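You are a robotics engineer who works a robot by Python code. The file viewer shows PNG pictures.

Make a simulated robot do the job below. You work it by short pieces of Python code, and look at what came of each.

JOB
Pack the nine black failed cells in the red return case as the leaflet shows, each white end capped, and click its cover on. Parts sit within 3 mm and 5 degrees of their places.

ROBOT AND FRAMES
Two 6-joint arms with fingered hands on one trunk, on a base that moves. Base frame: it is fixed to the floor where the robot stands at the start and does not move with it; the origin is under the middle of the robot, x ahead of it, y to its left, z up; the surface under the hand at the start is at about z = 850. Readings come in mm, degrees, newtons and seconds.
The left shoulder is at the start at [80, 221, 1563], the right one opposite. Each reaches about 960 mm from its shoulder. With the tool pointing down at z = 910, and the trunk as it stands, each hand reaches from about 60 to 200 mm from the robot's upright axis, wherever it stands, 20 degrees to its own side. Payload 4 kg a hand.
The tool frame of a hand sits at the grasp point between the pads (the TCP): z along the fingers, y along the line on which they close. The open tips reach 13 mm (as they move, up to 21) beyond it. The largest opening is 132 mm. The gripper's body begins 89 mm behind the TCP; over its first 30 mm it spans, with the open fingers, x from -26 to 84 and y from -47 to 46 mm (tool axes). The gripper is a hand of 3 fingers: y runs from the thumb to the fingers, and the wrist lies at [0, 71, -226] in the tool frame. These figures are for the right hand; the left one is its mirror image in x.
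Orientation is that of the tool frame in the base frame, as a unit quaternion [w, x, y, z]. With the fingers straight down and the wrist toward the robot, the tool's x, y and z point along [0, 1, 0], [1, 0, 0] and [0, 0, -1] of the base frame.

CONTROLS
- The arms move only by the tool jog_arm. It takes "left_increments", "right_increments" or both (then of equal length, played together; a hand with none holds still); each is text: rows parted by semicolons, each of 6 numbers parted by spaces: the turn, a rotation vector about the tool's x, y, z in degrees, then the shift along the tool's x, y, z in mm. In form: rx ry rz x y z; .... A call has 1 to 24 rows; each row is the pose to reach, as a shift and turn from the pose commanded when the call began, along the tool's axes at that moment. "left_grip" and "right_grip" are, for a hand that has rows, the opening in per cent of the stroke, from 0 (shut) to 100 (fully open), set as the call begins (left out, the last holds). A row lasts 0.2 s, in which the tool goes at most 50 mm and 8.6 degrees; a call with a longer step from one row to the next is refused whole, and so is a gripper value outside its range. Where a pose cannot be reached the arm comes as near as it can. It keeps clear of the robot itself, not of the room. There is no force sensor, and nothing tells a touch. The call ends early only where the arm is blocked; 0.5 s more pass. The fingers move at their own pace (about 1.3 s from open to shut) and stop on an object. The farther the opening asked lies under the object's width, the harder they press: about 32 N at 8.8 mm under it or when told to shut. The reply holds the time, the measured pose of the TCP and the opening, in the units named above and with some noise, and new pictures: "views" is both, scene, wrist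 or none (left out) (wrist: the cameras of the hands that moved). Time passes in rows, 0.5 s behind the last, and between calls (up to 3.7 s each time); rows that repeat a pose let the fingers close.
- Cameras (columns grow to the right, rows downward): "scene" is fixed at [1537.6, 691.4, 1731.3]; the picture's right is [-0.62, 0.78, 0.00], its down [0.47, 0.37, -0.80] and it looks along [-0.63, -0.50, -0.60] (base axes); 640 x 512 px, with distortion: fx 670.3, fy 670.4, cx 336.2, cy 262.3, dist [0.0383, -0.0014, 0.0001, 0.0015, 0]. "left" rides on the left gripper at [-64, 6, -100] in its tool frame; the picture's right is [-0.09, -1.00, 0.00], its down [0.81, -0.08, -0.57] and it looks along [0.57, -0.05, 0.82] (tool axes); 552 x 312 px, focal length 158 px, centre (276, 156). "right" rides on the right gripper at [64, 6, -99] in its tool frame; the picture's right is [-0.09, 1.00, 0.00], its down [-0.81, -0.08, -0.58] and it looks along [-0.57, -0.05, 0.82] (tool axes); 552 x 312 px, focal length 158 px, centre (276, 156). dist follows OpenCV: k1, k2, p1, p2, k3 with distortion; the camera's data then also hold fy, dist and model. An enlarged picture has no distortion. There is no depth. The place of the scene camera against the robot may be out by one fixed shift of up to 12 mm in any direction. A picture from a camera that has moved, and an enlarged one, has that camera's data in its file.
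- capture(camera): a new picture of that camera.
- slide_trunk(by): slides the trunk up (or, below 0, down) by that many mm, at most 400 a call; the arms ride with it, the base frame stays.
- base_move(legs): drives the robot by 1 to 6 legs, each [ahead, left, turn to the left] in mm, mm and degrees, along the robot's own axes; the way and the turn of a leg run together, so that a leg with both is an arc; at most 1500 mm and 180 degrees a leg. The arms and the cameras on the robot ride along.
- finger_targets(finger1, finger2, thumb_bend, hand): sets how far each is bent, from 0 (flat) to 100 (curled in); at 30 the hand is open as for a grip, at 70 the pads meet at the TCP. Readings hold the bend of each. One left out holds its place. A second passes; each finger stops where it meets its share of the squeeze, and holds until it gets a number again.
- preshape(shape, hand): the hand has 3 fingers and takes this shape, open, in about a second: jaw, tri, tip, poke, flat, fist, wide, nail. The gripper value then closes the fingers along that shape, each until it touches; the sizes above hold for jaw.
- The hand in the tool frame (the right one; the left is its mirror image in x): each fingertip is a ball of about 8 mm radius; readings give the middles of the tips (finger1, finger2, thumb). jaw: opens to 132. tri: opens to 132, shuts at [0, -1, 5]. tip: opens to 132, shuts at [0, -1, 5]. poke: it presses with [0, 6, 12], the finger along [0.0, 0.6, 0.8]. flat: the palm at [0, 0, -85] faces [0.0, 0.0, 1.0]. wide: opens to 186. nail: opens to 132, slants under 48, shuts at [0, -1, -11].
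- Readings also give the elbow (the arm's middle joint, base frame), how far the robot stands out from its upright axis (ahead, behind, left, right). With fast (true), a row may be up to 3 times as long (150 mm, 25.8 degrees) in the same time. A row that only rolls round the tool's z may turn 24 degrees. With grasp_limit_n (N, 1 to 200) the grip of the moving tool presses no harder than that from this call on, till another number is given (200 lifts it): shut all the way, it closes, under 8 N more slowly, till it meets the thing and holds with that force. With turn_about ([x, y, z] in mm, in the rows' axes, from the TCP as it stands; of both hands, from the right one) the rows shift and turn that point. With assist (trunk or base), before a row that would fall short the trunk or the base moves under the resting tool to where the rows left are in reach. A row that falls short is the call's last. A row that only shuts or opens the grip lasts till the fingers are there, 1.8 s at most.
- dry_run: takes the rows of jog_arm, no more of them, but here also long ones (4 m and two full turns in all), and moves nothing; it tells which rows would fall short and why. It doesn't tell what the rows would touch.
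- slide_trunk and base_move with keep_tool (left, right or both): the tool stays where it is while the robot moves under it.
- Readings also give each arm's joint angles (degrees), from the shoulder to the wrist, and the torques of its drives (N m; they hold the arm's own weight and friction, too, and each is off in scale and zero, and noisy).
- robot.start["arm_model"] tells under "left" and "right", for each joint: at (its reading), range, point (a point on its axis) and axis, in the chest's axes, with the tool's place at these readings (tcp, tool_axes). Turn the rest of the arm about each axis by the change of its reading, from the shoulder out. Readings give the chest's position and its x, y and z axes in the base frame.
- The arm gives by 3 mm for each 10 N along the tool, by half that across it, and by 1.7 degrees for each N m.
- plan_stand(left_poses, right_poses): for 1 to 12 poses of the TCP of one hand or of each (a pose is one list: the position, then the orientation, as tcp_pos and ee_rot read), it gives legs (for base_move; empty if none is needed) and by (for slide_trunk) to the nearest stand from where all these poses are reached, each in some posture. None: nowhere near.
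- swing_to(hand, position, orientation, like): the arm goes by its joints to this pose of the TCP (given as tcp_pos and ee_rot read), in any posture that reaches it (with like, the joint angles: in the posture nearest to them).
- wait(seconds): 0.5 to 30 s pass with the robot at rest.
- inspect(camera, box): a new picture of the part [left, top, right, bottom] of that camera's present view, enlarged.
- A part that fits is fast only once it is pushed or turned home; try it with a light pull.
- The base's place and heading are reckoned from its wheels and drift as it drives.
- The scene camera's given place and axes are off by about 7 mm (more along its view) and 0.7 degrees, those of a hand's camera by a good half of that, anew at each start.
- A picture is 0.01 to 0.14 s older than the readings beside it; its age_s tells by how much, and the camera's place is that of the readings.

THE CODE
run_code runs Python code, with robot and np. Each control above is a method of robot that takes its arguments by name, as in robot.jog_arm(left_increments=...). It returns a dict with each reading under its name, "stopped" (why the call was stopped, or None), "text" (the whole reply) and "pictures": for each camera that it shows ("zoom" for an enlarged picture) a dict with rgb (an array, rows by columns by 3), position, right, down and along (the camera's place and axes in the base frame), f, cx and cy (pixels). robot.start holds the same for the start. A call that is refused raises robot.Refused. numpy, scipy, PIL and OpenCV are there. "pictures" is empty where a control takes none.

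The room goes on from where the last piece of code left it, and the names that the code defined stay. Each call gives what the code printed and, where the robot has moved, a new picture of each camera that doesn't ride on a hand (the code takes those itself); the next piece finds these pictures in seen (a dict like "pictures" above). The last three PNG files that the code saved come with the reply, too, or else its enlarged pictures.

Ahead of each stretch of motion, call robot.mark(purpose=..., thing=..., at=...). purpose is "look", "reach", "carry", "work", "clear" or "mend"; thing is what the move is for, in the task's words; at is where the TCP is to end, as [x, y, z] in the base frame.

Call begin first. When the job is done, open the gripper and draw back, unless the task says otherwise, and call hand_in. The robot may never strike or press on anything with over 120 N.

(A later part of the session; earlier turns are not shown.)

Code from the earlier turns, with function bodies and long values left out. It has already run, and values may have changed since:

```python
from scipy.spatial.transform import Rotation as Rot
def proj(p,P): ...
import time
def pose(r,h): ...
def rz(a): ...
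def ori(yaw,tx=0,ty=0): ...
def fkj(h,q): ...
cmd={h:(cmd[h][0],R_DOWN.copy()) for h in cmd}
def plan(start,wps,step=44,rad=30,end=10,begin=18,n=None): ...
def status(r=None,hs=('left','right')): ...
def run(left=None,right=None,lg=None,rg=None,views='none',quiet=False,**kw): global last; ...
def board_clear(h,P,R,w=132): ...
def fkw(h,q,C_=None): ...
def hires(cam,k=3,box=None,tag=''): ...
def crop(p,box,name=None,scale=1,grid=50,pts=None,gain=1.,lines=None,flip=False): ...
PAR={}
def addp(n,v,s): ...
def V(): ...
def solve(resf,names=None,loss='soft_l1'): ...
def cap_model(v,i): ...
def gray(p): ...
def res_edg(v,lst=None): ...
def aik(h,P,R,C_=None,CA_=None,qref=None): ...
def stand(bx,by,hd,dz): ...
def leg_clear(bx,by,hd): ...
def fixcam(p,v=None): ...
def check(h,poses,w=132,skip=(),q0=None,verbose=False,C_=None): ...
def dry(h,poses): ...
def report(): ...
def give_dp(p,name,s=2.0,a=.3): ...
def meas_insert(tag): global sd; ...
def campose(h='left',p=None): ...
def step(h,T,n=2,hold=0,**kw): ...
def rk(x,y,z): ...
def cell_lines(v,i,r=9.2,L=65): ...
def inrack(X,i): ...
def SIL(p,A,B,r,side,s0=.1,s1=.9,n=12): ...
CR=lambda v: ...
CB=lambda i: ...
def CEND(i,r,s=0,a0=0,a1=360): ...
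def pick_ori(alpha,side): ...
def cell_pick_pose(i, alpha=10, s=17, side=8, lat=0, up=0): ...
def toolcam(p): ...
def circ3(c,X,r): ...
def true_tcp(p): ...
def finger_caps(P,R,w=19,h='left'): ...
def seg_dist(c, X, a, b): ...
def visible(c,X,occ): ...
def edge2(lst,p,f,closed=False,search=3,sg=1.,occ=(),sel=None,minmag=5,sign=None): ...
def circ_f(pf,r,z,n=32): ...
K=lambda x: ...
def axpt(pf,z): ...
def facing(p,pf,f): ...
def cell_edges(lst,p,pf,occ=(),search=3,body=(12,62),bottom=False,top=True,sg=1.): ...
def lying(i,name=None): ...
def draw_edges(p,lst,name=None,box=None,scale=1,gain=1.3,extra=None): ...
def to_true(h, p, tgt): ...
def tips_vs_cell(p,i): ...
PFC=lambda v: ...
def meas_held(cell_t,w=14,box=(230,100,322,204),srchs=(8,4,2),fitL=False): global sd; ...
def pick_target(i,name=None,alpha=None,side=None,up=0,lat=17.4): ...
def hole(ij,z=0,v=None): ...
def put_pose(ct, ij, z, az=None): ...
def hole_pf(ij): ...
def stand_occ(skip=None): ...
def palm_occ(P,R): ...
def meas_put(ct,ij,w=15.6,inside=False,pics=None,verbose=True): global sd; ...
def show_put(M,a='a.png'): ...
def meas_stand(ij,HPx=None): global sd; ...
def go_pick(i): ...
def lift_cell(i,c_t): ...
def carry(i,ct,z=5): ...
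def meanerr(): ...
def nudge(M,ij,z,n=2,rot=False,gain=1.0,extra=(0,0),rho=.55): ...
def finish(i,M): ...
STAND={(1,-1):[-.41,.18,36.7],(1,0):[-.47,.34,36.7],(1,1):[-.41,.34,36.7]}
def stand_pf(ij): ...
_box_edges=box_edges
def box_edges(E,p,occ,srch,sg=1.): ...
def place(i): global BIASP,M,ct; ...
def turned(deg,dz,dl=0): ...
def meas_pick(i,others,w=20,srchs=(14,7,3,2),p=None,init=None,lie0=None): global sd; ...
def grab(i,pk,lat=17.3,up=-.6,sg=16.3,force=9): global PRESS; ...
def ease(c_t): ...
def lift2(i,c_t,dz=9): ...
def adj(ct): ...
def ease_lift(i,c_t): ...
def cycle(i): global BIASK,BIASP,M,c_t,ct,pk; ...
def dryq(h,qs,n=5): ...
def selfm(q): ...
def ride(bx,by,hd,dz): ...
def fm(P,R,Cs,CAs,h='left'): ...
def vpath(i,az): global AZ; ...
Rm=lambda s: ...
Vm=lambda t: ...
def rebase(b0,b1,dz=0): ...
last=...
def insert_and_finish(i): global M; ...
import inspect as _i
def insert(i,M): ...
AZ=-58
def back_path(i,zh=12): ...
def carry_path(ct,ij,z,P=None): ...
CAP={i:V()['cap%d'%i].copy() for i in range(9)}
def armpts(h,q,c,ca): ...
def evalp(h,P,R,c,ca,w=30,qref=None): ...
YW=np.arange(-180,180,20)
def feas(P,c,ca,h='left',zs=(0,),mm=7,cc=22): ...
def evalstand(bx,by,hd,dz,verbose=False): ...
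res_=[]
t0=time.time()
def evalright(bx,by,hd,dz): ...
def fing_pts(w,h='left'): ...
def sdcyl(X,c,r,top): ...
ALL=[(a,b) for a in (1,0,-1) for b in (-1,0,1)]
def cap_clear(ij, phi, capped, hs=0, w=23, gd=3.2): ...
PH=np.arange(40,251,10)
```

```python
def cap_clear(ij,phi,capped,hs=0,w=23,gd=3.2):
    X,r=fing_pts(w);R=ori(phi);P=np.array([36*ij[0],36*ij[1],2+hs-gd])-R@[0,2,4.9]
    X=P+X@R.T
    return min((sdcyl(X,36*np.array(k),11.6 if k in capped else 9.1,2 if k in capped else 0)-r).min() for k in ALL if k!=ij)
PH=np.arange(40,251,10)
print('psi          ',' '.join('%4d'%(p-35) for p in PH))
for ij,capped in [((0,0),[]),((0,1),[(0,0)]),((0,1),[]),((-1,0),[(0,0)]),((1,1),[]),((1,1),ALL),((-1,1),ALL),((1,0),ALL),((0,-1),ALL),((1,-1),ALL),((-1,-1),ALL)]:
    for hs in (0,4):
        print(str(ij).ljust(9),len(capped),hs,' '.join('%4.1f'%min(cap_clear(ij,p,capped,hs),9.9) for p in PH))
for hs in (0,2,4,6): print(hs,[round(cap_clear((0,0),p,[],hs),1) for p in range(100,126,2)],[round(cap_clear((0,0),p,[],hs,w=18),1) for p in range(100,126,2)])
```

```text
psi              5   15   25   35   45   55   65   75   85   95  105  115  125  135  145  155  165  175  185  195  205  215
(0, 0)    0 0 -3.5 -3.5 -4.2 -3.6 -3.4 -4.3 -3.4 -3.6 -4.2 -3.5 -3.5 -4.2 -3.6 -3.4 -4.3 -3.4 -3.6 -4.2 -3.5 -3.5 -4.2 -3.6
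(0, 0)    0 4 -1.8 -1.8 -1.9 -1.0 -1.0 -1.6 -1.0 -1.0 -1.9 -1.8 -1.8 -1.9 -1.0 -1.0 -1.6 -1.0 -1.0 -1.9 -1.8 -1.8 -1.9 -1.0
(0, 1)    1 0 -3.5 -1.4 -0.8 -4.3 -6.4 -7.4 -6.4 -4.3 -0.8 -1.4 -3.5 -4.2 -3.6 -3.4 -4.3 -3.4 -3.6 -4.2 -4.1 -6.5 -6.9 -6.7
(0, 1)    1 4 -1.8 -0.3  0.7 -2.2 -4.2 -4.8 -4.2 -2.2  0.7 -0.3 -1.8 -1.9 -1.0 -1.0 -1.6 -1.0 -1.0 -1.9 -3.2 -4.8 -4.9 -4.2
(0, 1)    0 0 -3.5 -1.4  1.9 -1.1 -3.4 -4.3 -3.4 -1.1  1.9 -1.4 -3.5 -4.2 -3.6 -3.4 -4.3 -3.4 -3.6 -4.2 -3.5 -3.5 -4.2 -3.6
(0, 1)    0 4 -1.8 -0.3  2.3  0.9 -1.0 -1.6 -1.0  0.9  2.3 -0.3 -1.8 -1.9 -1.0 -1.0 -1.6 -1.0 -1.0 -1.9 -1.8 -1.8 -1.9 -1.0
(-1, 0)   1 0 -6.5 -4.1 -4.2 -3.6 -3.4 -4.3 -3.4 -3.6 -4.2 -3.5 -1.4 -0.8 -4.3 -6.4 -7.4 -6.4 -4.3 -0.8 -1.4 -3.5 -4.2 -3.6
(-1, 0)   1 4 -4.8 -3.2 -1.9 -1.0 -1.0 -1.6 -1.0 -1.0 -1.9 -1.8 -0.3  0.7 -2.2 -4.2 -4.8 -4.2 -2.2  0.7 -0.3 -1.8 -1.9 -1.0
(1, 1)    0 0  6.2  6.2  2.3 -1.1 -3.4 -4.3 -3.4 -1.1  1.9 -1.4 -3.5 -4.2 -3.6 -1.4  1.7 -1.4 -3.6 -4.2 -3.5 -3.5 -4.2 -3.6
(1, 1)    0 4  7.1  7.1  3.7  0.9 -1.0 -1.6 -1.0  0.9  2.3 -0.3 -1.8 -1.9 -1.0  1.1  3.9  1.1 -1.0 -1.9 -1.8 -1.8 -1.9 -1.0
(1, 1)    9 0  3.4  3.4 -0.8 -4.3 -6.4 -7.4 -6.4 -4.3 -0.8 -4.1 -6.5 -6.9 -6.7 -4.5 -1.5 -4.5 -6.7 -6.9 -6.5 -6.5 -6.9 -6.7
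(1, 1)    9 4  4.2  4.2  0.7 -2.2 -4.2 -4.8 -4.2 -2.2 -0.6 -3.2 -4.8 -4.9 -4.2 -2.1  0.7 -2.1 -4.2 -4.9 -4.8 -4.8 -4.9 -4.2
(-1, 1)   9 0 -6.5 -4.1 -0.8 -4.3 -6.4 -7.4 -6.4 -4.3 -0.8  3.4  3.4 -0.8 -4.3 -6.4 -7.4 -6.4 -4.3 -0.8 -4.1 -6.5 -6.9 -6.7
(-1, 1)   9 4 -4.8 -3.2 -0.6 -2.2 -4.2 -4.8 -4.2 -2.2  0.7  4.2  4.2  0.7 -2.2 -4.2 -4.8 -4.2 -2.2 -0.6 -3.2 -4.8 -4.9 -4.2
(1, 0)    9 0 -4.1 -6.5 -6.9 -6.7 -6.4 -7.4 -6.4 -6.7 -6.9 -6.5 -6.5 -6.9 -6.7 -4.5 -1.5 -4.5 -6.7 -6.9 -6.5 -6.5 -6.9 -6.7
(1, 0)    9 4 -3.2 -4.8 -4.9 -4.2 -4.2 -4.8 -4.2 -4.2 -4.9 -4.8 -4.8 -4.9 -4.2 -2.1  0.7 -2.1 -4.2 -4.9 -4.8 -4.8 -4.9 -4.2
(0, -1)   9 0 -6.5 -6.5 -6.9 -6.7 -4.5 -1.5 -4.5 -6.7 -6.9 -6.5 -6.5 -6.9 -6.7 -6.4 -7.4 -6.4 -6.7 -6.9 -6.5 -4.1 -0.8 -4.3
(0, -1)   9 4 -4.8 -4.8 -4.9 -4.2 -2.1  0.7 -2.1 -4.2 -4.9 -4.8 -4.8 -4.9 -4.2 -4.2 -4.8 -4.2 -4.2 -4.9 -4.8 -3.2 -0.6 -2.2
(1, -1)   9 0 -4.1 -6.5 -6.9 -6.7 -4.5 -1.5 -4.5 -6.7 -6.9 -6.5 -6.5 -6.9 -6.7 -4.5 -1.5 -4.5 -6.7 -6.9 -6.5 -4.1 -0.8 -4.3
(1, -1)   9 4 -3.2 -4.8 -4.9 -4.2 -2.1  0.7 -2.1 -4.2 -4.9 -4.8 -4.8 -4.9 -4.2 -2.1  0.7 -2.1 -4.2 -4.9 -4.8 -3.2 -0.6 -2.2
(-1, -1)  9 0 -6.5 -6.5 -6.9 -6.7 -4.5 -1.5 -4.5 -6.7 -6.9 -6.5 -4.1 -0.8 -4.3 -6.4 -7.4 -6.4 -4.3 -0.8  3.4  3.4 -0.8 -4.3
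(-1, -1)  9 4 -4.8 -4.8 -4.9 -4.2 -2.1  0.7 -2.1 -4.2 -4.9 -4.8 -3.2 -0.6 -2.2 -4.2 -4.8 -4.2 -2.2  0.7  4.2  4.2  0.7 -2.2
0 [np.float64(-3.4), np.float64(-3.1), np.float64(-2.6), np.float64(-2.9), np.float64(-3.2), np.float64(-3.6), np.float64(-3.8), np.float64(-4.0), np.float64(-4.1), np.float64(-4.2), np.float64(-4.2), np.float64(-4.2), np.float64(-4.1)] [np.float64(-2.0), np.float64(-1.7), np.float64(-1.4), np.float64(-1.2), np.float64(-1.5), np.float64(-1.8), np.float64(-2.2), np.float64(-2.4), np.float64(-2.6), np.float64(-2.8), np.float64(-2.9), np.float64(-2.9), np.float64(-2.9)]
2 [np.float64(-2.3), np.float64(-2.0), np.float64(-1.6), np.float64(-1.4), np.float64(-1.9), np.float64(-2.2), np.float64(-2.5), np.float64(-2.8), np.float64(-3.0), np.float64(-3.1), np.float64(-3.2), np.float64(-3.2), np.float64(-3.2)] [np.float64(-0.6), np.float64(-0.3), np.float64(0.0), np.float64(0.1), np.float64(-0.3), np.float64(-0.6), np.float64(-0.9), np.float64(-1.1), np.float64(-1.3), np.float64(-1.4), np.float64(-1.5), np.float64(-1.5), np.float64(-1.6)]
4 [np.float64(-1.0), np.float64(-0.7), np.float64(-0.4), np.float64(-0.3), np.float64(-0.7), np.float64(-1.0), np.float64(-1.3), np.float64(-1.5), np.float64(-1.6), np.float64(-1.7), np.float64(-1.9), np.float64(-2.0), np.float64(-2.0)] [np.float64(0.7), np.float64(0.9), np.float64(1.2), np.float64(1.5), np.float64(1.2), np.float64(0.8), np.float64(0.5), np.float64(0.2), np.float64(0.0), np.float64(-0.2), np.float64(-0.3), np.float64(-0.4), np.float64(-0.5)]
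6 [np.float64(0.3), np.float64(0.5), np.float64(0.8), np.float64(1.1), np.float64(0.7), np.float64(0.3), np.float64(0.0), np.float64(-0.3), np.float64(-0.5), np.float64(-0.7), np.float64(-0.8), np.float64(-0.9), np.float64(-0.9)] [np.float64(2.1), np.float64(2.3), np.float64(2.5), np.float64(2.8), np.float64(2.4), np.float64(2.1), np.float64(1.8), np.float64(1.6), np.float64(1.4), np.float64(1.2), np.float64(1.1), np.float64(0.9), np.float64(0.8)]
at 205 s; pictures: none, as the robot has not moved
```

```python
ORDER=[((1,-1),(55,145)),((-1,-1),(55,)),((1,1),(145,10)),((1,0),(145,)),((-1,0),(115,)),((0,0),(71,)),((0,1),(85,)),((0,-1),(55,)),((-1,1),(100,))]
def sc1(P,y,c,ca,zs):
    s=99
    for z in zs:
        q,m,cl=evalp('left',np.array(P)+[0,0,z],ori(y),c,ca)
        if q is None: return -99
        s=min(s,m,cl/2.5,selfm(q)+6)
    return s
def score(bx,by,hd,dz,verbose=False,caps=range(9)):
    c,ca=stand(bx,by,hd,dz);S_=[]
    for ij,ys in ORDER:
        s=[sc1(hole(ij,42),y,c,ca,(0,35)) for y in ys];S_.append(max(s))
        if verbose: print(ij,np.round(s))
    for i in caps:
        ys=np.arange(20,200,15);s=[sc1(np.r_[CAP[i],865],y,c,ca,(0,35)) for y in ys];S_.append(max(s))
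        if verbose: print('cap',i,np.round(s).astype(int).tolist())
    return min(S_),np.round(S_).astype(int).tolist()
res_=[];t0=time.time()
for bx in (170,200,225):
  for by in (70,110,150):
    for hd in (-35,-45,-55):
      if leg_clear(bx,by,hd)<35 or bx>239+.216*by-38: continue
      for dz in (-100,-70,-40):
        s,n=score(bx,by,hd,dz);res_.append((round(s,1),bx,by,hd,dz,n))
res_.sort(key=lambda r:-r[0])
for r in res_[:14]: print(r)
print(time.time()-t0)
```

```text
(np.float64(6.8), 200, 110, -35, -40, [26, 24, 7, 12, 7, 31, 31, 25, 28, 13, 16, 27, 18, 27, 27, 38, 34, 45])
(np.float64(6.3), 170, 150, -45, -40, [26, 24, 6, 11, 8, 31, 32, 25, 25, 14, 16, 32, 18, 21, 25, 40, 36, 46])
(np.float64(6.0), 200, 150, -55, -40, [24, 24, 7, 13, 6, 26, 23, 24, 16, 13, 16, 32, 18, 44, 19, 31, 29, 40])
(np.float64(5.9), 200, 110, -35, -70, [22, 21, 6, 11, 6, 27, 31, 21, 28, 12, 16, 27, 18, 34, 27, 38, 34, 44])
(np.float64(5.4), 170, 150, -45, -70, [23, 21, 5, 10, 7, 27, 32, 21, 25, 13, 16, 32, 18, 29, 25, 39, 36, 46])
(np.float64(5.3), 170, 150, -35, -100, [22, 19, 6, 10, 5, 26, 31, 20, 26, 10, 16, 32, 18, 22, 28, 39, 37, 42])
(np.float64(5.3), 200, 110, -45, -40, [23, 23, 5, 11, 8, 28, 25, 23, 17, 11, 16, 32, 18, 41, 20, 33, 31, 41])
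(np.float64(5.1), 200, 110, -35, -100, [19, 17, 5, 10, 5, 23, 28, 17, 26, 9, 16, 27, 18, 41, 27, 36, 32, 43])
(np.float64(5.1), 200, 150, -55, -70, [20, 20, 6, 11, 5, 26, 24, 20, 16, 11, 16, 32, 18, 45, 16, 31, 29, 38])
(np.float64(4.6), 170, 150, -45, -100, [19, 17, 5, 9, 6, 24, 28, 18, 26, 9, 16, 32, 18, 38, 24, 37, 33, 43])
(np.float64(4.5), 200, 110, -45, -70, [20, 19, 4, 10, 7, 25, 25, 19, 18, 10, 16, 32, 18, 44, 18, 33, 31, 40])
(np.float64(4.3), 200, 150, -55, -100, [16, 16, 5, 10, 4, 22, 24, 16, 17, 11, 16, 32, 18, 41, 16, 31, 28, 38])
(np.float64(3.9), 200, 150, -45, -40, [27, 26, 9, 14, 4, 32, 29, 26, 22, 15, 16, 32, 18, 30, 23, 36, 31, 44])
(np.float64(3.7), 170, 110, -35, -40, [26, 23, 4, 9, 11, 31, 34, 24, 27, 10, 16, 30, 18, 10, 27, 43, 39, 39])
29.40599775314331
at 205 s; pictures: none, as the robot has not moved
```

```python
for st_ in [(200,110,-35,-40),(215,130,-45,-20)]:
    c,ca=stand(*st_);print(st_)
    for ij in [(1,0),(-1,0)]:
        for y in range(-20,200,20):
            q,m,cl=evalp('left',hole(ij,42),ori(y),c,ca);print(ij,y,None if q is None else np.round(q).astype(int).tolist(),round(m),round(cl))
q=aik('left',*cmd['left'])[0];print(q)
```

```text
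(200, 110, -35, -40)
(1, 0) -20 [-12, 31, 0, 54, 20, -120, 31] -5 124
(1, 0) 0 [-10, 28, 0, 59, 30, -115, 51] 0 133
(1, 0) 20 [-8, 24, 0, 65, 37, -106, 69] 9 139
(1, 0) 40 [-8, 20, 0, 71, 40, -96, 85] 19 142
(1, 0) 60 [-8, 16, 0, 77, 39, -85, 102] 30 140
(1, 0) 80 [-9, 12, 0, 83, 34, -73, 120] 42 134
(1, 0) 100 [-11, 9, 0, 86, 24, -63, 141] 31 121
(1, 0) 120 [-14, 8, 0, 88, 9, -57, 167] 5 104
(1, 0) 140 [-17, 8, 0, 88, -9, -57, -165] 7 84
(1, 0) 160 [-20, 9, 0, 86, -24, -63, -140] 32 67
(1, 0) 180 [-22, 12, 0, 82, -34, -74, -119] 41 55
(-1, 0) -20 [-14, 18, 0, 75, 23, -127, 37] -12 106
(-1, 0) 0 [-11, 15, 0, 78, 32, -119, 56] -4 118
(-1, 0) 20 [-10, 12, 0, 83, 38, -110, 73] 5 118
(-1, 0) 40 [-9, 8, 0, 88, 40, -98, 89] 17 122
(-1, 0) 60 [-9, 4, 0, 92, 39, -86, 105] 29 121
(-1, 0) 80 [-11, 1, 0, 96, 33, -74, 123] 41 118
(-1, 0) 100 [-13, -2, 0, 99, 22, -64, 144] 28 106
(-1, 0) 120 [-17, -3, 0, 100, 6, -58, 170] 2 83
(-1, 0) 140 [-21, -3, 0, 100, -12, -59, -162] 10 60
(-1, 0) 160 [-24, -1, 0, 98, -26, -67, -137] 35 40
(-1, 0) 180 [-26, 2, 0, 95, -35, -78, -117] 37 30
(215, 130, -45, -20)
(1, 0) -20 [-4, 25, 0, 61, 21, -120, 34] -5 129
(1, 0) 0 [-1, 22, 0, 65, 31, -114, 52] 1 138
(1, 0) 20 [0, 18, 0, 71, 37, -105, 70] 10 144
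(1, 0) 40 [1, 14, 0, 77, 40, -94, 86] 21 147
(1, 0) 60 [1, 10, 0, 82, 39, -82, 102] 33 145
(1, 0) 80 [-1, 6, 0, 86, 34, -70, 121] 45 138
(1, 0) 100 [-3, 4, 0, 90, 23, -60, 143] 29 126
(1, 0) 120 [-6, 2, 0, 91, 7, -54, 169] 3 108
(1, 0) 140 [-10, 3, 0, 91, -12, -55, -162] 10 89
(1, 0) 160 [-13, 4, 0, 89, -26, -63, -136] 36 71
(1, 0) 180 [-15, 7, 0, 85, -35, -74, -115] 41 60
(-1, 0) -20 [-6, 12, 0, 79, 24, -125, 39] -10 112
(-1, 0) 0 [-3, 10, 0, 82, 33, -117, 57] -2 118
(-1, 0) 20 [-2, 6, 0, 86, 38, -107, 74] 8 118
(-1, 0) 40 [-1, 3, 0, 91, 40, -96, 89] 19 122
(-1, 0) 60 [-1, -1, 0, 95, 38, -83, 105] 32 121
(-1, 0) 80 [-3, -4, 0, 99, 33, -70, 123] 45 118
(-1, 0) 100 [-6, -7, 0, 101, 21, -60, 146] 26 106
(-1, 0) 120 [-10, -8, 0, 102, 4, -55, 174] -2 83
(-1, 0) 140 [-14, -8, 0, 102, -15, -57, -157] 15 60
(-1, 0) 160 [-18, -6, 0, 100, -29, -66, -132] 40 40
(-1, 0) 180 [-20, -3, 0, 97, -37, -78, -112] 37 30
[-16.3  22.1   0.   41.3  96.7 -71.  -22.6]
at 205 s; pictures: none, as the robot has not moved
```

```python
ORDER=[((-1,-1),(55,)),((-1,0),(112,)),((1,0),(71,)),((0,0),(71,)),((1,-1),(55,)),((0,-1),(55,)),((0,1),(85,)),((1,1),(22,)),((-1,1),(100,))]
def cover_score(bx,by,hd):
    best=(-99,)
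    for dz in (-60,-20,20):
        c,ca=stand(bx,by,hd,dz)
        for y in range(-180,180,15):
            s=99
            for z in (940,965):
                q,m,cl=evalp('left',[589,390,z],ori(y),c,ca)
                s=min(s,m,selfm(q)+6) if q is not None else -99
            if s>best[0]: best=(round(s),dz,y)
    return best
res_=[];t0=time.time()
for bx in (140,170,200):
  for by in (60,100,140):
    for hd in (-35,-45,-55):
      if leg_clear(bx,by,hd)<35 or bx>239+.216*by-38: continue
      cs=cover_score(bx,by,hd)
      for dz in (-80,-40):
        s,n=score(bx,by,hd,dz);res_.append((round(float(s),1),bx,by,hd,dz,n,cs))
res_.sort(key=lambda r:-min(r[0],r[6][0]))
for r in res_[:12]: print(r)
res_.sort(key=lambda r:-r[0])
for r in res_[:8]: print(r)
print(time.time()-t0)
```

```text
(5.3, 200, 140, -35, -40, [27, 8, 35, 34, 29, 27, 34, 5, 27, 14, 16, 28, 18, 9, 30, 40, 35, 46], (5, 20, 105))
(2.7, 140, 140, -45, -40, [22, 16, 32, 30, 25, 24, 35, 3, 27, 8, 16, 32, 18, 10, 28, 44, 41, 36], (12, 20, 120))
(1.9, 170, 100, -35, -40, [22, 16, 31, 30, 25, 23, 34, 2, 26, 11, 16, 30, 18, 19, 27, 42, 39, 40], (11, 20, 120))
(1.9, 170, 140, -45, -40, [24, 13, 32, 31, 25, 24, 31, 2, 24, 12, 16, 32, 18, 26, 24, 39, 36, 47], (9, 20, 120))
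(1.6, 200, 140, -45, -40, [25, 9, 32, 31, 26, 25, 28, 2, 21, 17, 16, 32, 18, 32, 22, 35, 31, 43], (6, 20, 120))
(1.3, 200, 100, -35, -40, [24, 12, 31, 30, 25, 24, 30, 1, 27, 15, 16, 28, 18, 28, 26, 38, 34, 45], (9, 20, -45))
(0.8, 170, 140, -35, -80, [21, 10, 30, 28, 24, 22, 33, 1, 28, 12, 16, 31, 18, 17, 29, 41, 38, 44], (9, 20, -60))
(0.1, 200, 140, -35, -80, [22, 7, 30, 28, 24, 22, 33, 0, 25, 12, 16, 28, 18, 29, 30, 40, 35, 42], (5, 20, 105))
(-0.9, 140, 60, -35, -40, [18, 23, 28, 26, 21, 19, 31, -1, 26, 8, 16, 31, 18, 19, 27, 42, 42, 34], (17, 20, -60))
(-1.2, 140, 100, -45, -40, [19, 21, 28, 27, 21, 20, 32, -1, 24, 8, 16, 32, 18, 28, 27, 40, 38, 39], (14, -20, -60))
(-1.4, 140, 140, -55, -40, [20, 19, 28, 27, 22, 21, 30, -1, 22, 8, 15, 32, 18, 33, 24, 40, 37, 42], (12, -20, -60))
(-1.7, 200, 140, -55, -40, [23, 11, 30, 25, 23, 23, 23, -2, 15, 12, 16, 32, 18, 44, 19, 30, 29, 40], (7, 20, -30))
(5.3, 200, 140, -35, -40, [27, 8, 35, 34, 29, 27, 34, 5, 27, 14, 16, 28, 18, 9, 30, 40, 35, 46], (5, 20, 105))
(2.7, 140, 140, -45, -40, [22, 16, 32, 30, 25, 24, 35, 3, 27, 8, 16, 32, 18, 10, 28, 44, 41, 36], (12, 20, 120))
(1.9, 170, 100, -35, -40, [22, 16, 31, 30, 25, 23, 34, 2, 26, 11, 16, 30, 18, 19, 27, 42, 39, 40], (11, 20, 120))
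(1.9, 170, 140, -45, -40, [24, 13, 32, 31, 25, 24, 31, 2, 24, 12, 16, 32, 18, 26, 24, 39, 36, 47], (9, 20, 120))
(1.6, 200, 140, -45, -40, [25, 9, 32, 31, 26, 25, 28, 2, 21, 17, 16, 32, 18, 32, 22, 35, 31, 43], (6, 20, 120))
(1.3, 200, 100, -35, -40, [24, 12, 31, 30, 25, 24, 30, 1, 27, 15, 16, 28, 18, 28, 26, 38, 34, 45], (9, 20, -45))
(0.8, 170, 140, -35, -80, [21, 10, 30, 28, 24, 22, 33, 1, 28, 12, 16, 31, 18, 17, 29, 41, 38, 44], (9, 20, -60))
(0.1, 200, 140, -35, -80, [22, 7, 30, 28, 24, 22, 33, 0, 25, 12, 16, 28, 18, 29, 30, 40, 35, 42], (5, 20, 105))
30.900269746780396
at 205 s; pictures: none, as the robot has not moved
```

```python
ORDER=[((-1,-1),(55,)),((-1,0),(112,)),((1,0),(71,)),((0,0),(71,)),((1,-1),(55,)),((0,-1),(55,)),((1,1),(85,)),((0,1),(85,)),((-1,1),(100,))]
SA=(175,110,-40,-40);print(leg_clear(*SA[:3]),cover_score(*SA[:3]))
print(score(*SA,verbose=True))
c,ca=stand(*SA)
for i in (2,3,0,1,4):
    for y in (0,20,40,55,70,85,100):
        q,m,cl=evalp('left',np.r_[CAP[i],865],ori(y),c,ca);print(i,y,None if q is None else np.round(q).astype(int).tolist(),round(m),round(cl))
for i,y in [(2,20),(2,55),(3,40)]:
    q,m,cl=evalp('left',np.r_[CAP[i],865],ori(y),c,ca)
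    print(i,y,dryq('left',[[-10,0,0,100,35,-80,100],q],n=4)[0])
```

```text
120.0125961772215 (9, 20, 120)
(-1, -1) [22.]
(-1, 0) [14.]
(1, 0) [31.]
(0, 0) [30.]
(1, -1) [24.]
(0, -1) [23.]
(1, 1) [36.]
(0, 1) [31.]
(-1, 1) [23.]
cap 0 [14, 9, 7, 3, 0, -4, -10, -14, -16, -18, -18, -15]
cap 1 [11, 14, 14, 15, 16, 15, 4, 4, 11, 6, 0, -6]
cap 2 [26, 27, 22, 1, 5, 26, 32, 30, 28, 26, 18, 11]
cap 3 [13, 14, 15, 7, 0, 17, 18, 17, 15, 15, 14, 5]
cap 4 [-99, -99, -99, -99, -99, 22, 28, 7, 2, 25, 24, 10]
cap 5 [-3, 4, 12, 20, 24, 21, 19, 17, 6, 1, 17, 19]
cap 6 [5, 10, 17, 24, 33, 39, 37, 30, 10, -3, 18, 36]
cap 7 [-3, 1, 7, 13, 21, 30, 37, 34, 32, 14, -8, 14]
cap 8 [-99, -99, -99, -99, 22, 32, 40, 45, 34, 14, -7, 15]
(np.float64(13.721155558018415), [22, 14, 31, 30, 24, 23, 36, 31, 23, 14, 16, 32, 18, 28, 24, 39, 37, 45])
2 0 [-61, 16, 0, 66, 41, -77, 93] 38 66
2 20 [-62, 12, 0, 71, 37, -65, 111] 45 66
2 40 [-64, 9, 0, 76, 28, -54, 134] 38 69
2 55 [-66, 8, 0, 77, 16, -48, 154] 18 69
2 70 [-69, 7, 0, 78, 1, -45, 178] -6 66
2 85 [-71, 7, 0, 77, -14, -47, -158] 14 68
2 100 [-73, 9, 0, 76, -26, -53, -137] 34 74
3 0 [-55, -1, 0, 87, 40, -84, 91] 31 34
3 20 [-56, -5, 0, 91, 38, -71, 108] 44 33
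3 40 [-58, -8, 0, 94, 30, -59, 129] 43 36
3 55 [-61, -9, 0, 96, 20, -51, 148] 24 39
3 70 [-64, -10, 0, 96, 5, -47, 172] 0 37
3 85 [-68, -10, 0, 96, -11, -48, -163] 9 39
3 100 [-71, -9, 0, 95, -24, -53, -141] 31 45
0 0 None -99 -99
0 20 [-20, 40, 0, 26, -140, 78, -113] 16 38
0 40 [-19, 31, 0, 42, 42, -71, 86] 32 21
0 55 [-20, 27, 0, 50, 41, -64, 101] 40 14
0 70 [-21, 23, 0, 55, 36, -56, 116] 45 4
0 85 [-23, 21, 0, 59, 28, -48, 135] 37 -3
0 100 [-25, 19, 0, 61, 15, -43, 157] 15 -15
1 0 [-13, -1, 0, 87, 33, -110, 58] 5 49
1 20 [-11, -4, 0, 91, 38, -100, 73] 15 48
1 40 [-10, -8, 0, 95, 40, -87, 88] 28 49
1 55 [-11, -11, 0, 97, 39, -77, 100] 38 52
1 70 [-12, -13, 0, 99, 36, -67, 114] 48 52
1 85 [-15, -15, 0, 101, 30, -57, 130] 42 51
1 100 [-18, -17, 0, 102, 18, -49, 151] 21 49
4 0 None -99 -99
4 20 None -99 -99
4 40 None -99 -99
4 55 None -99 -99
4 70 None -99 -99
4 85 [0, 42, 0, 23, -136, 48, -80] 13 148
4 100 [-2, 36, 0, 35, 36, -43, 121] 25 130
2 20 left hand would fall short: row 8 (row 8: the arm would meet the other arm; short by 55.0 mm and 4.0 degrees; the last pose is in reach with the trunk moved by -250.0 mm; with assist the robot looks for a place from which the rows are in reach)
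2 55 left hand would fall short: row 8 (row 8: the arm would meet the other arm; short by 78.0 mm and 2.0 degrees; the last pose is in reach with the trunk moved by -400.0 mm; with assist the robot looks for a place from which the rows are in reach)
3 40 every row is in reach
at 205 s; pictures: scene
```

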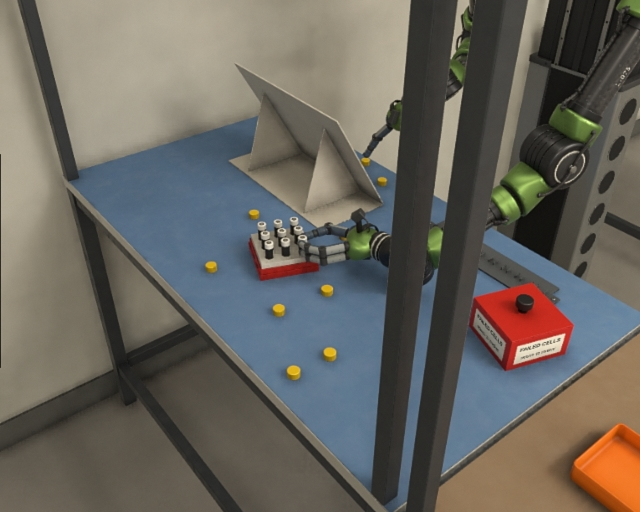

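```python
QR=np.array([-15,15,0,70,35,-75,105.])
for st_ in [(175,110,-40,-40),(200,115,-40,-40),(200,115,-45,-40),(205,125,-45,-30),(205,125,-45,-60),(205,125,-50,-40)]:
    c,ca=stand(*st_);o=[]
    for y in (0,10,20,30,40):
        q,m,cl=evalp('left',np.r_[CAP[0],865],ori(y),c,ca,qref=QR);o.append((round(m),round(cl)))
    print(st_,o,score(*st_,caps=(1,2,3,4))[1],cover_score(*st_[:3]),round(leg_clear(*st_[:3])))
qr=np.array(last['right_joint angles'])
for q in ([-60,-40.8,0,137,-45,-95,-65],[-75,-40.8,0,137,-45,-95,-65]):
    print(np.round(fkw('right',q)[0]),dryq('right',[q],n=6)[0])
    c,ca=stand(200,115,-45,-40);p,r,J,pt=fkj('right',np.array(q,float));print(np.round(c+ca@p),np.round(c+pt@ca.T).tolist())
```

```text
(175, 110, -40, -40) [(-99, -99), (-99, -99), (16, 38), (25, 27), (32, 21)] [22, 14, 31, 30, 24, 23, 36, 31, 23, 16, 32, 18, 28] (9, 20, 120) 120
(200, 115, -40, -40) [(-99, -99), (10, 53), (22, 38), (30, 31), (36, 27)] [24, 11, 31, 31, 25, 24, 34, 28, 23, 16, 30, 18, 31] (8, 20, 120) 100
(200, 115, -45, -40) [(20, 42), (28, 35), (32, 30), (37, 27), (42, 24)] [23, 11, 30, 28, 24, 23, 31, 25, 18, 16, 32, 18, 39] (7, 20, -45) 88
(205, 125, -45, -30) [(-99, -99), (18, 50), (26, 39), (33, 34), (38, 30)] [25, 10, 32, 29, 26, 25, 31, 26, 18, 16, 32, 18, 35] (6, -20, -45) 78
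(205, 125, -45, -60) [(22, 34), (25, 32), (30, 30), (35, 28), (40, 27)] [22, 9, 29, 28, 22, 22, 31, 26, 19, 16, 32, 18, 42] (6, -20, -45) 78
(205, 125, -50, -40) [(23, 35), (26, 33), (31, 30), (36, 28), (41, 26)] [23, 11, 30, 26, 23, 23, 29, 23, 16, 16, 32, 18, 44] (6, 20, -30) 63
[296.   8. 932.] every row is in reach
[ 290. -149. 1004.] [[98.0, -96.0, 1627.0], [98.0, -97.0, 1523.0], [-110.0, -153.0, 1214.0], [-0.0, -124.0, 1189.0], [223.0, -64.0, 1214.0], [235.0, -112.0, 1165.0]]
[273.  54. 932.] every row is in reach
[ 296.  -98. 1004.] [[98.0, -96.0, 1627.0], [98.0, -97.0, 1523.0], [-88.0, -206.0, 1214.0], [10.0, -149.0, 1189.0], [210.0, -34.0, 1214.0], [234.0, -77.0, 1165.0]]
at 205 s; pictures: scene
```

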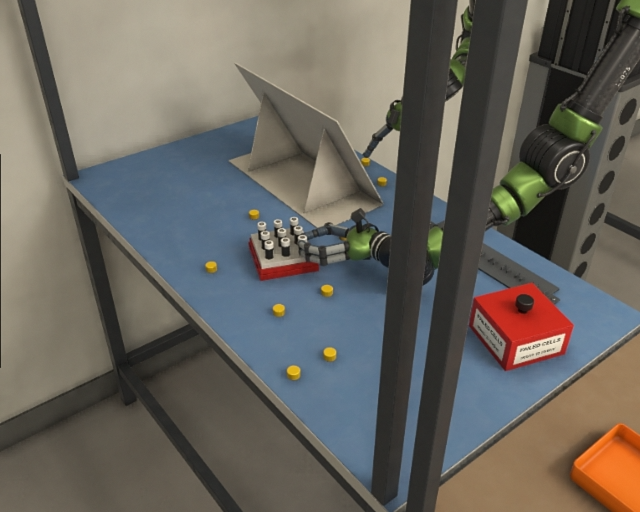

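```python
SA=(200,115,-44,-40)
def arc_leg(b0,b1):
    th=np.radians(b1[2]-b0[2]);d=(rz(b0[2]).T@np.r_[np.array(b1[:2])-b0[:2],0])[:2]
    Vm=np.array([[np.sin(th),-(1-np.cos(th))],[1-np.cos(th),np.sin(th)]])/th if abs(th)>1e-6 else np.eye(2)
    return np.r_[np.linalg.solve(Vm,d),np.degrees(th)]
def arc_at(b0,leg,s):
    th=np.radians(leg[2]*s)+1e-9;Vm=np.array([[np.sin(th),-(1-np.cos(th))],[1-np.cos(th),np.sin(th)]])/th
    return np.r_[np.array(b0[:2])+(rz(b0[2])@np.r_[Vm@leg[:2]*s,0])[:2],b0[2]+leg[2]*s]
b0=np.array(last['robot x, y, heading']);leg=arc_leg(b0,SA[:3]);print(leg)
Hc=(np.r_[CAP[5],925],ori(68))
P0,R0_=cmd['left'];w=Rot.from_matrix(R0_.T@Hc[1]).as_rotvec();Rm=lambda s:R0_@Rot.from_rotvec(w*s).as_matrix()
f=rz(AZ)@[1,0,0];A=P0-f*22+[0,0,14];A2=P0-f*42+[4,4,42]
out=plan(cmd['left'],[(A,R0_)],step=18,begin=9,end=18)
pth=plan(out[-1],[(A2,Rm(.08)),(Hc[0]+[-25,-8,38],Rm(.7)),Hc],rad=30,begin=24,end=12)
m,cl,q=check('left',out+pth,w=27,verbose=True);dry('left',out+pth)
Pr,Rr=cmd['right']
for s in np.linspace(0,1,7):
    b=arc_at(b0,leg,s);c,ca=stand(*b,-112);q,m,cl=evalp('left',*Hc,c,ca,qref=q)
    R=rz(b[2]-b0[2]);P_=R@(Pr-[b0[0],b0[1],0])+[b[0],b[1],0]
    print(np.round(b),round(leg_clear(*b)),np.round(q),round(m),'right',np.round(P_),round(board_clear('right',P_,R@Rr)))
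```

```text
[136.8  -1.1 -32.2]
0 [663.2 -59.6 921. ] [-15.6  19.    0.   47.4  95.4 -71.2 -19.4] 37
1 [656.9 -49.6 928.5] [-14.9  15.9   0.   53.4  94.1 -71.7 -16.2] 43
2 [652.8 -34.3 948.2] [-14.   10.4   0.   68.   88.  -70.1  -0.9] 45
3 [654.3 -23.2 957.3] [-13.7   8.2   0.   76.7  81.2 -69.1  13.7] 46
4 [659.1 -16.6 958.2] [-13.8   8.1   0.   81.1  74.9 -69.   26.2] 46
5 [663.9 -10.  959. ] [-14.    9.    0.   84.1  68.7 -70.   38.2] 45
6 [668.7  -3.4 959.9] [-14.2  10.6   0.   86.   62.9 -72.1  49.4] 43
7 [673.6   3.3 960.8] [-14.5  12.8   0.   86.6  57.8 -75.1  59.6] 40
8 [678.4   9.9 961.7] [-14.7  15.7   0.   85.9  53.4 -78.5  68.8] 37
9 [683.3  16.4 962.3] [-15.   19.    0.   84.   49.7 -82.1  76.9] 33
10 [689.3  20.7 956.9] [-15.3  23.    0.   79.4  46.7 -84.8  83.3] 30
11 [696.4  23.  946.3] [-15.7  27.6   0.   72.2  44.1 -86.3  88.2] 29
12 [702.9  25.1 936.4] [-16.   32.5   0.   63.8  42.  -87.   91.8] 28
13 [707.5  26.6 929.3] [-16.1  36.5   0.   56.3  40.7 -86.9  93.8] 28
14 [710.4  27.5 925. ] [-16.2  39.3   0.   50.8  39.9 -86.4  94.7] 29
rows 15 margins [37, 43, 45, 46, 46, 45, 43, 40, 37, 33, 30, 29, 28, 28, 29] maxdq 15
clear {'table': (31, 0), 'tray': (-15, 0), 'cap5': (45, 0)}
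every row is in reach
[ 81. 179. -12.] 71 [-16.  38.   0.  53.  40. -87.  95.] 28 right [ 303. -112.  930.] 63
[103. 173. -17.] 88 [-11.  29.   0.  68.  40. -92. 100.] 23 right [ 297. -137.  930.] 56
[125. 165. -23.] 100 [ -6.  22.   0.  80.  40. -95. 102.] 20 right [ 288. -162.  930.] 52
[145. 155. -28.] 106 [  0.  15.   0.  90.  40. -98. 104.] 17 right [ 277. -186.  930.] 51
[165. 144. -33.] 107 [   7.    8.    0.   99.   41. -100.  104.] 15 right [ 264. -208.  930.] 51
[183. 130. -39.] 102 [  14.    2.    0.  106.   41. -103.  104.] 12 right [ 249. -230.  930.] 54
[200. 115. -44.] 91 [  23.   -4.    0.  112.   42. -105.  102.] 10 right [ 232. -249.  930.] 59
at 205 s; pictures: scene
```

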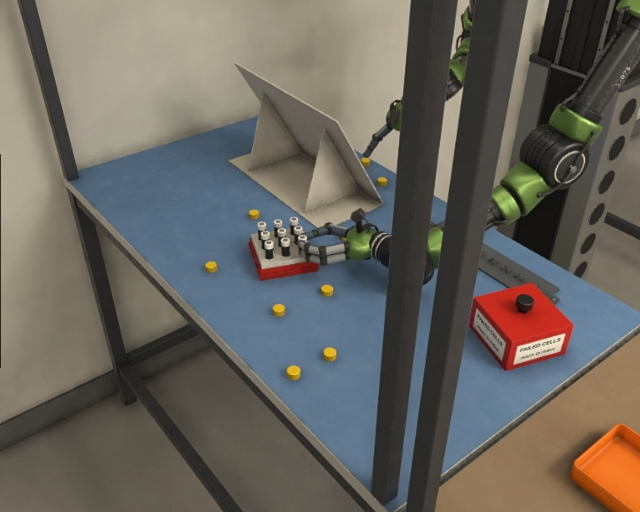

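```python
run(left=out,quiet=True)
robot.mark(purpose='reach',thing='yellow cap 1',at=[float(CAP[5][0]),float(CAP[5][1]),866.])
run(left=pth,lg=27/1.32,quiet=True);print(last['stopped'])
b0=np.array(last['robot x, y, heading'])
r=robot.base_move(legs=[[float(x) for x in leg]],keep_tool='left');last=r;print(r['stopped'],r['robot x, y, heading'])
if not r['stopped']:
    r=robot.slide_trunk(by=72,keep_tool='left');last=r;print(r['stopped'])
cl_=cmd['left'];rebase(b0,last['robot x, y, heading'],72);cmd['left']=cl_
status()
HK=hires('left',3,tag='capfull');crop(HK,(0,0,1656,936),'a.png')
```

```text
None
None [203.0, 116.0, -43.2]
None
t 215.5 stopped None chest [201.3, 114.8, 1521.4] base [202.9, 116.1, -43.2]
left [713.9  35.6 923. ] err [ 3.5  8.1 -2. ] [0.1 0.1 1. ] w 26.7 q [23.2, -5.1, 0.0, 102.0, 40.2, -96.0, 93.8]
right [ 239.9 -248.  1002.8] err [-0.6 -0.2  0.9] [-0.1  0.  -0.2] w 132.0 q [-24.7, -40.7, 0.0, 136.9, -44.9, -95.2, -64.6]
at 215 s; pictures: scene, a.png
```

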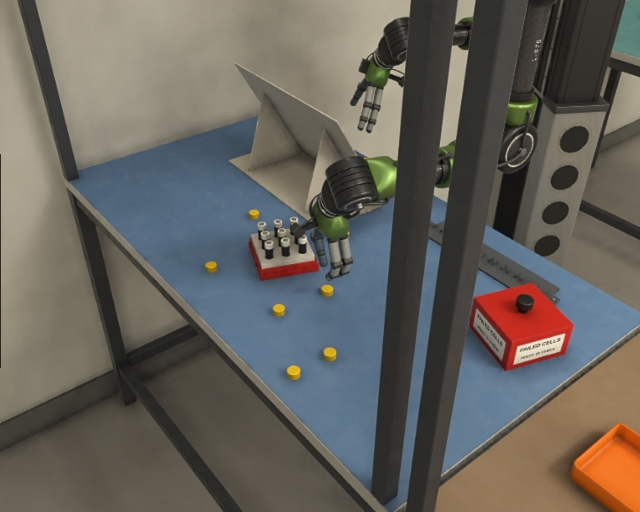

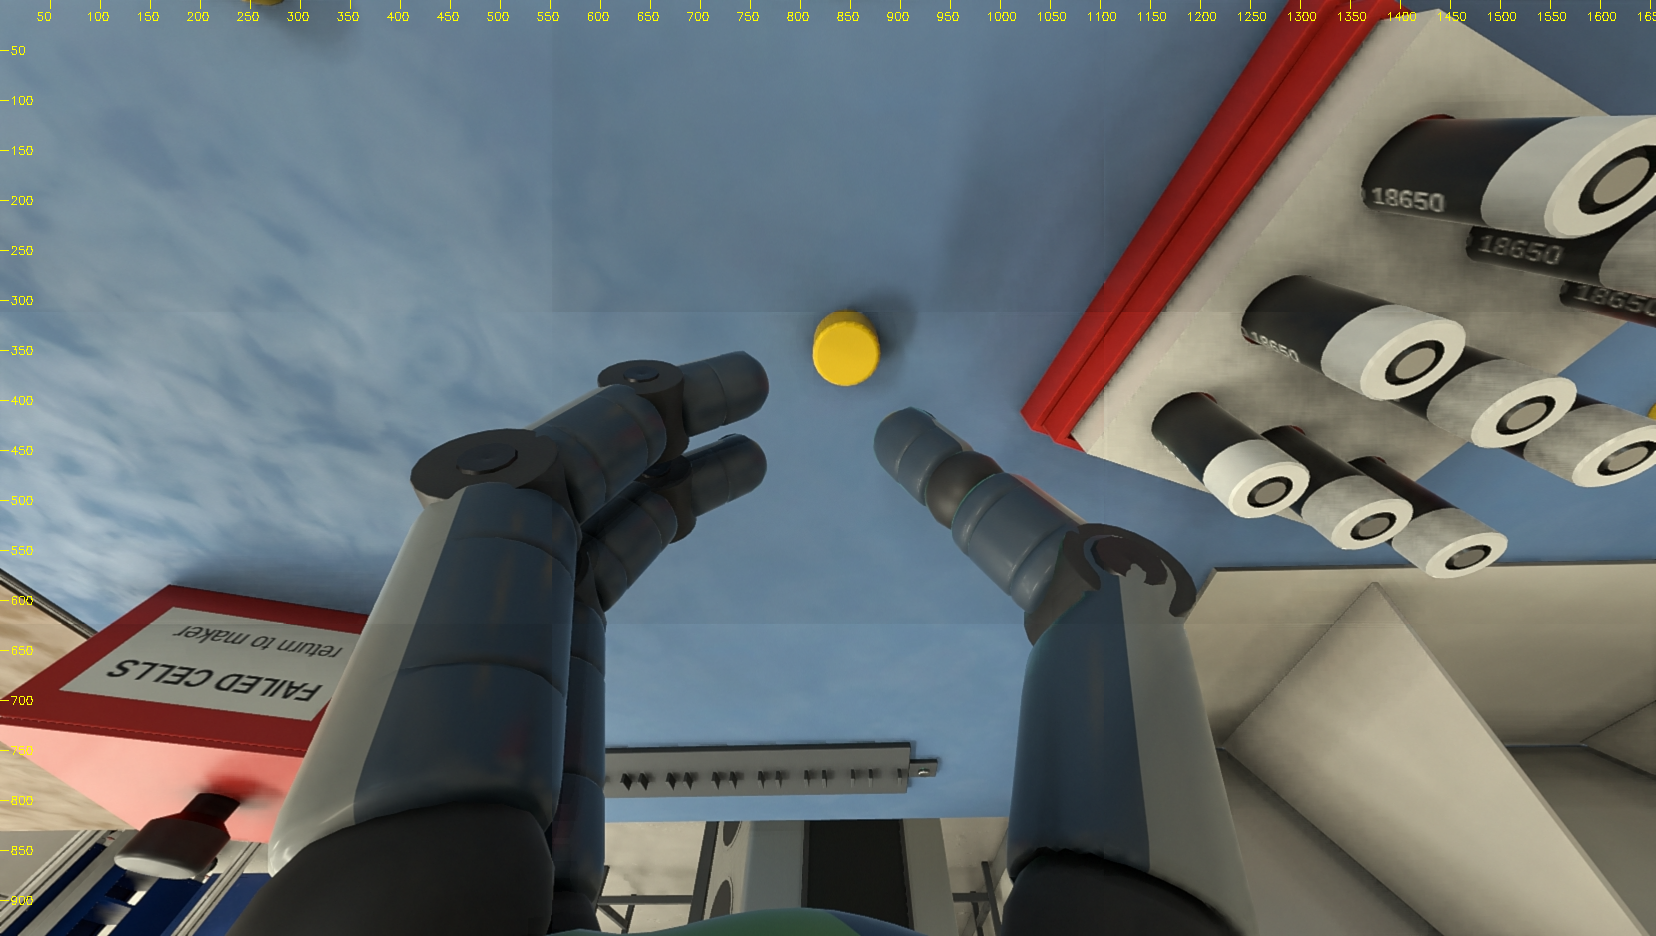

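```python
cmd['left']=pose(last,'left')
HK6=hires('left',6,box=(184,52,552,208),tag='cap6');give_dp(HK6,'k',5,.6)
SP=hires('scene',6,box=(228,200,334,285),tag='s9')
def tops_edges(E,p,occ,srch,ids=None,sg=1.5):
    for ij in (ids or [k for k in STAND if k not in CAPPED]):
        o=[c for c in occ if np.linalg.norm(c[0]-hole(ij,-5))>1.5]
        edge2(E,p,circ_f(stand_pf(ij),K(5.1),K(0),20),True,srch,sg,o,minmag=15)
CAPPED=[]
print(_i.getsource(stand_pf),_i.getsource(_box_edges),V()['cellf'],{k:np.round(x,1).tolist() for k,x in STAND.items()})
c=fixcam(HK6)
crop(HK6,(0,0,2208,936),'a.png',scale=.8,lines=[proj(c,circ_f(stand_pf(ij),K(5.1),K(0),20)(V())) for ij in STAND]+[proj(c,cap_model(V(),5))])
uv=proj(c,np.r_[CAP[5],857][None])[0];crop(HK6,(uv[0]-140,uv[1]-140,uv[0]+140,uv[1]+140),'b.png',scale=3)
```

```text
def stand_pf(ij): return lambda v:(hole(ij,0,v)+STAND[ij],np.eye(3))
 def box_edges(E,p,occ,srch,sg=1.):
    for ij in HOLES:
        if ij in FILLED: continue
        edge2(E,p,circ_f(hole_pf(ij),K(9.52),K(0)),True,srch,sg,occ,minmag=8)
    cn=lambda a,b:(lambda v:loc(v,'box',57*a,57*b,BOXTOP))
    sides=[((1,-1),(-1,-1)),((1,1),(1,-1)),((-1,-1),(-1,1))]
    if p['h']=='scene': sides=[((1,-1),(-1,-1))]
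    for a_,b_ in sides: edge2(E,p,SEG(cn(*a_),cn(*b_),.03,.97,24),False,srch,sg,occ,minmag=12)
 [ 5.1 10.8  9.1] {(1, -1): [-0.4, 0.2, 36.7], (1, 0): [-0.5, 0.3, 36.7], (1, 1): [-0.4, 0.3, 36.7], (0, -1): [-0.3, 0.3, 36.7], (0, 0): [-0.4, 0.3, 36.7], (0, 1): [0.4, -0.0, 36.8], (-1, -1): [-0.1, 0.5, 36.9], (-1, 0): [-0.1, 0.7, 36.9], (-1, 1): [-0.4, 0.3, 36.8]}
at 215 s; pictures: a.png, b.png
```

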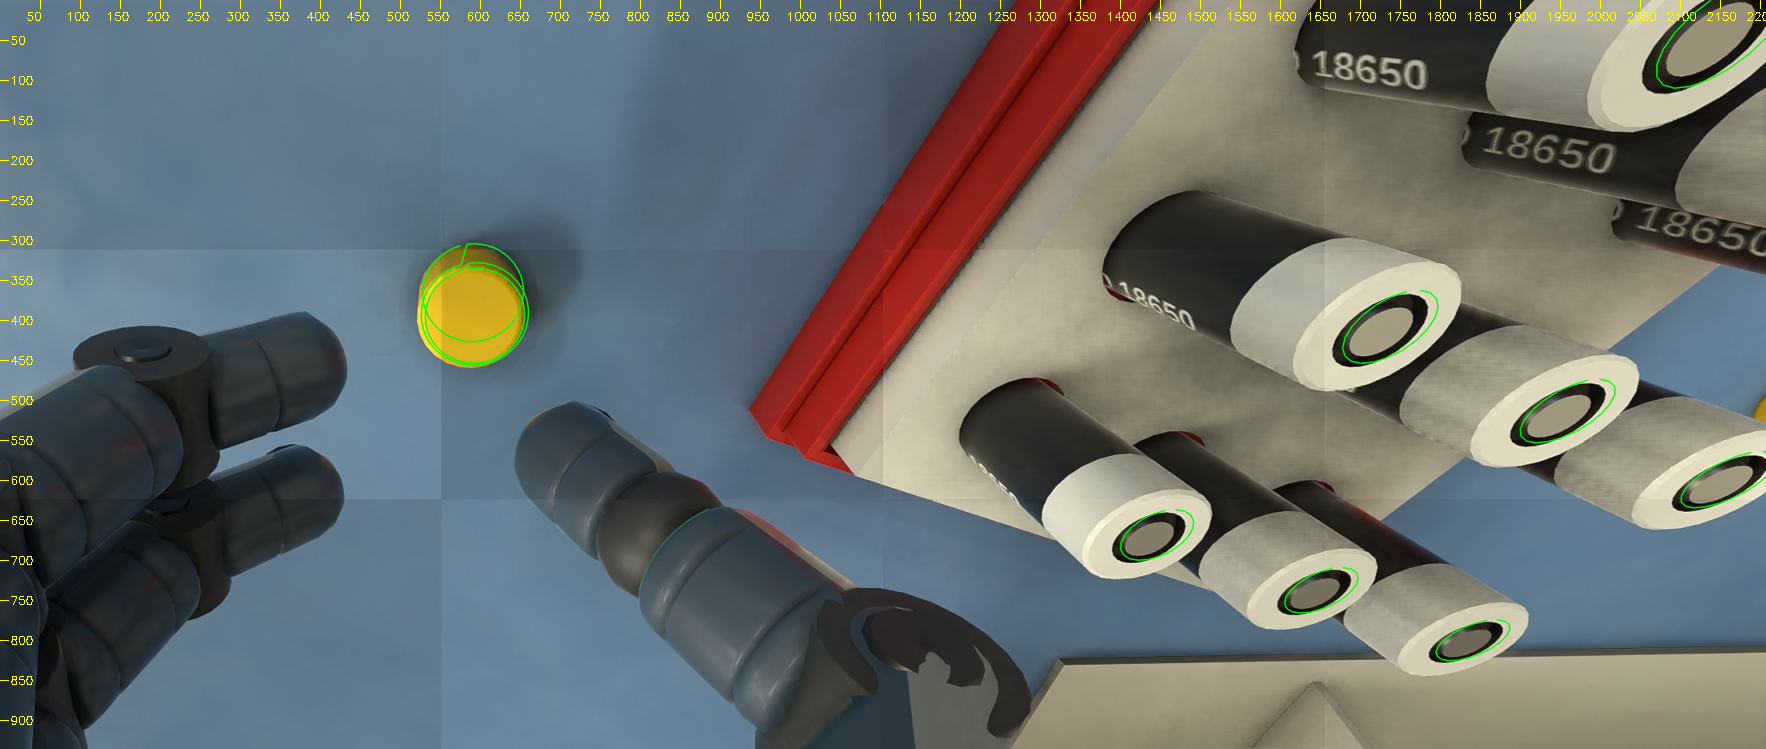

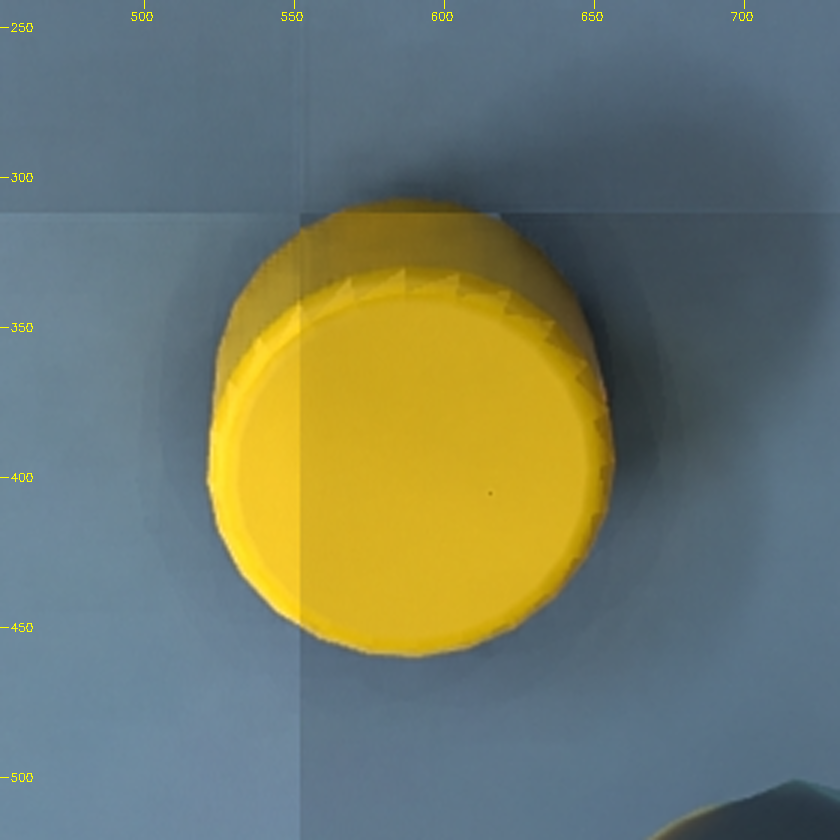

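```python
addp('capg',[11.6,13.8,1.5,1.8],[.3,.3,.01,1.])
def edge2y(lst,p,*a,**k):
    g=gray(p)
    if '_yy' not in p:
        y=np.minimum(g[...,0],g[...,1])-g[...,2];p['_yy']=np.ascontiguousarray(np.repeat(np.maximum(y,10)[...,None],3,2))
    p['_g']=p['_yy']
    try: edge2(lst,p,*a,**k)
    finally: p['_g']=g
def cap_far(p,pf,n=48):
    t=np.linspace(0,2*np.pi,n,endpoint=False);U=np.stack([np.cos(t),np.sin(t),0*t],1)
    def f(v):
        P,R=pf(v);r,h,rho,_=v['capg'];c=R.T@(fixcam(p,v)['position']-P)
        Cc=U*(r-rho)+[0,0,h-rho];d=c-Cc;a=np.clip(np.arctan2(-(U*d).sum(1),d[:,2]),0,np.pi/2)
        return P+(Cc+rho*(np.cos(a)[:,None]*U+np.sin(a)[:,None]*[0,0,1.]))@R.T
    return f
def cap_edges(E,p,pf,occ=(),srch=3,inner=True,sg=1.,n=48):
    Rr=lambda v:v['capg'][0];mm=8
    f=cap_far(p,pf,n);edge2y(E,p,f,True,srch,sg,occ,facing(p,pf,f)<-.05,minmag=mm)
    f=circ_f(pf,Rr,K(0),n);edge2y(E,p,f,True,srch,sg,occ,facing(p,pf,f)>.3,minmag=mm)
    for s_ in (1,-1): edge2y(E,p,SIL(p,axpt(pf,1.5),axpt(pf,11),Rr,s_,0,1,8),False,srch,sg,occ,minmag=mm)
    if inner:
        f=circ_f(pf,Rr,lambda v:v['capg'][1]-v['capg'][3],n*2);edge2(E,p,f,True,min(srch,5),2.5*sg,occ,facing(p,pf,f)>.45,minmag=3)
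def lie_pf(i): return lambda v:(np.r_[v['cap%d'%i],v['zt'][0]],np.eye(3))
P,R=true_tcp(HK6);occ=finger_caps(P,R,27)
PAR['dp_k'][0][:3]=[0,-1,0]
for srch in (22,10,4,2):
    E=[];tops_edges(E,HK6,occ+stand_occ(),srch);_box_edges(E,HK6,occ+stand_occ(),srch)
    cap_edges(E,HK6,lie_pf(5),occ,min(srch,10),inner=False)
    addp('cap5',CAP[5],.6)
    sd=solve(lambda v:res_edg(v,E),['dp_k','cap5']);print(np.round(V()['dp_k'],2),np.round(V()['cap5']-CAP[5],2),np.std(res_edg(V(),E)))
P,R=true_tcp(HK6);print('true-cmd',np.round(P-cmd['left'][0],2),np.round(np.degrees(Rot.from_matrix(R@cmd['left'][1].T).as_rotvec()),2))
draw_edges(HK6,E,'a.png',scale=.8)
```

```text
[ 0.5 -1.5  0.1  0.1  0.  -0.1] [-0. -0.] 2.1715540200254386
[ 0.2 -1.3  0.2  0.1 -0.  -0. ] [-0.1 -0.1] 0.6350166802628608
[ 0.3 -1.4  0.1  0.1 -0.  -0. ] [-0.1 -0.1] 0.4005415374231679
[ 0.3 -1.4  0.1  0.1 -0.  -0. ] [-0.1 -0.1] 0.3393068168004169
true-cmd [-0.1 -1.9  0.2] [ 0.   0.1 -0.1]
at 215 s; pictures: a.png
```

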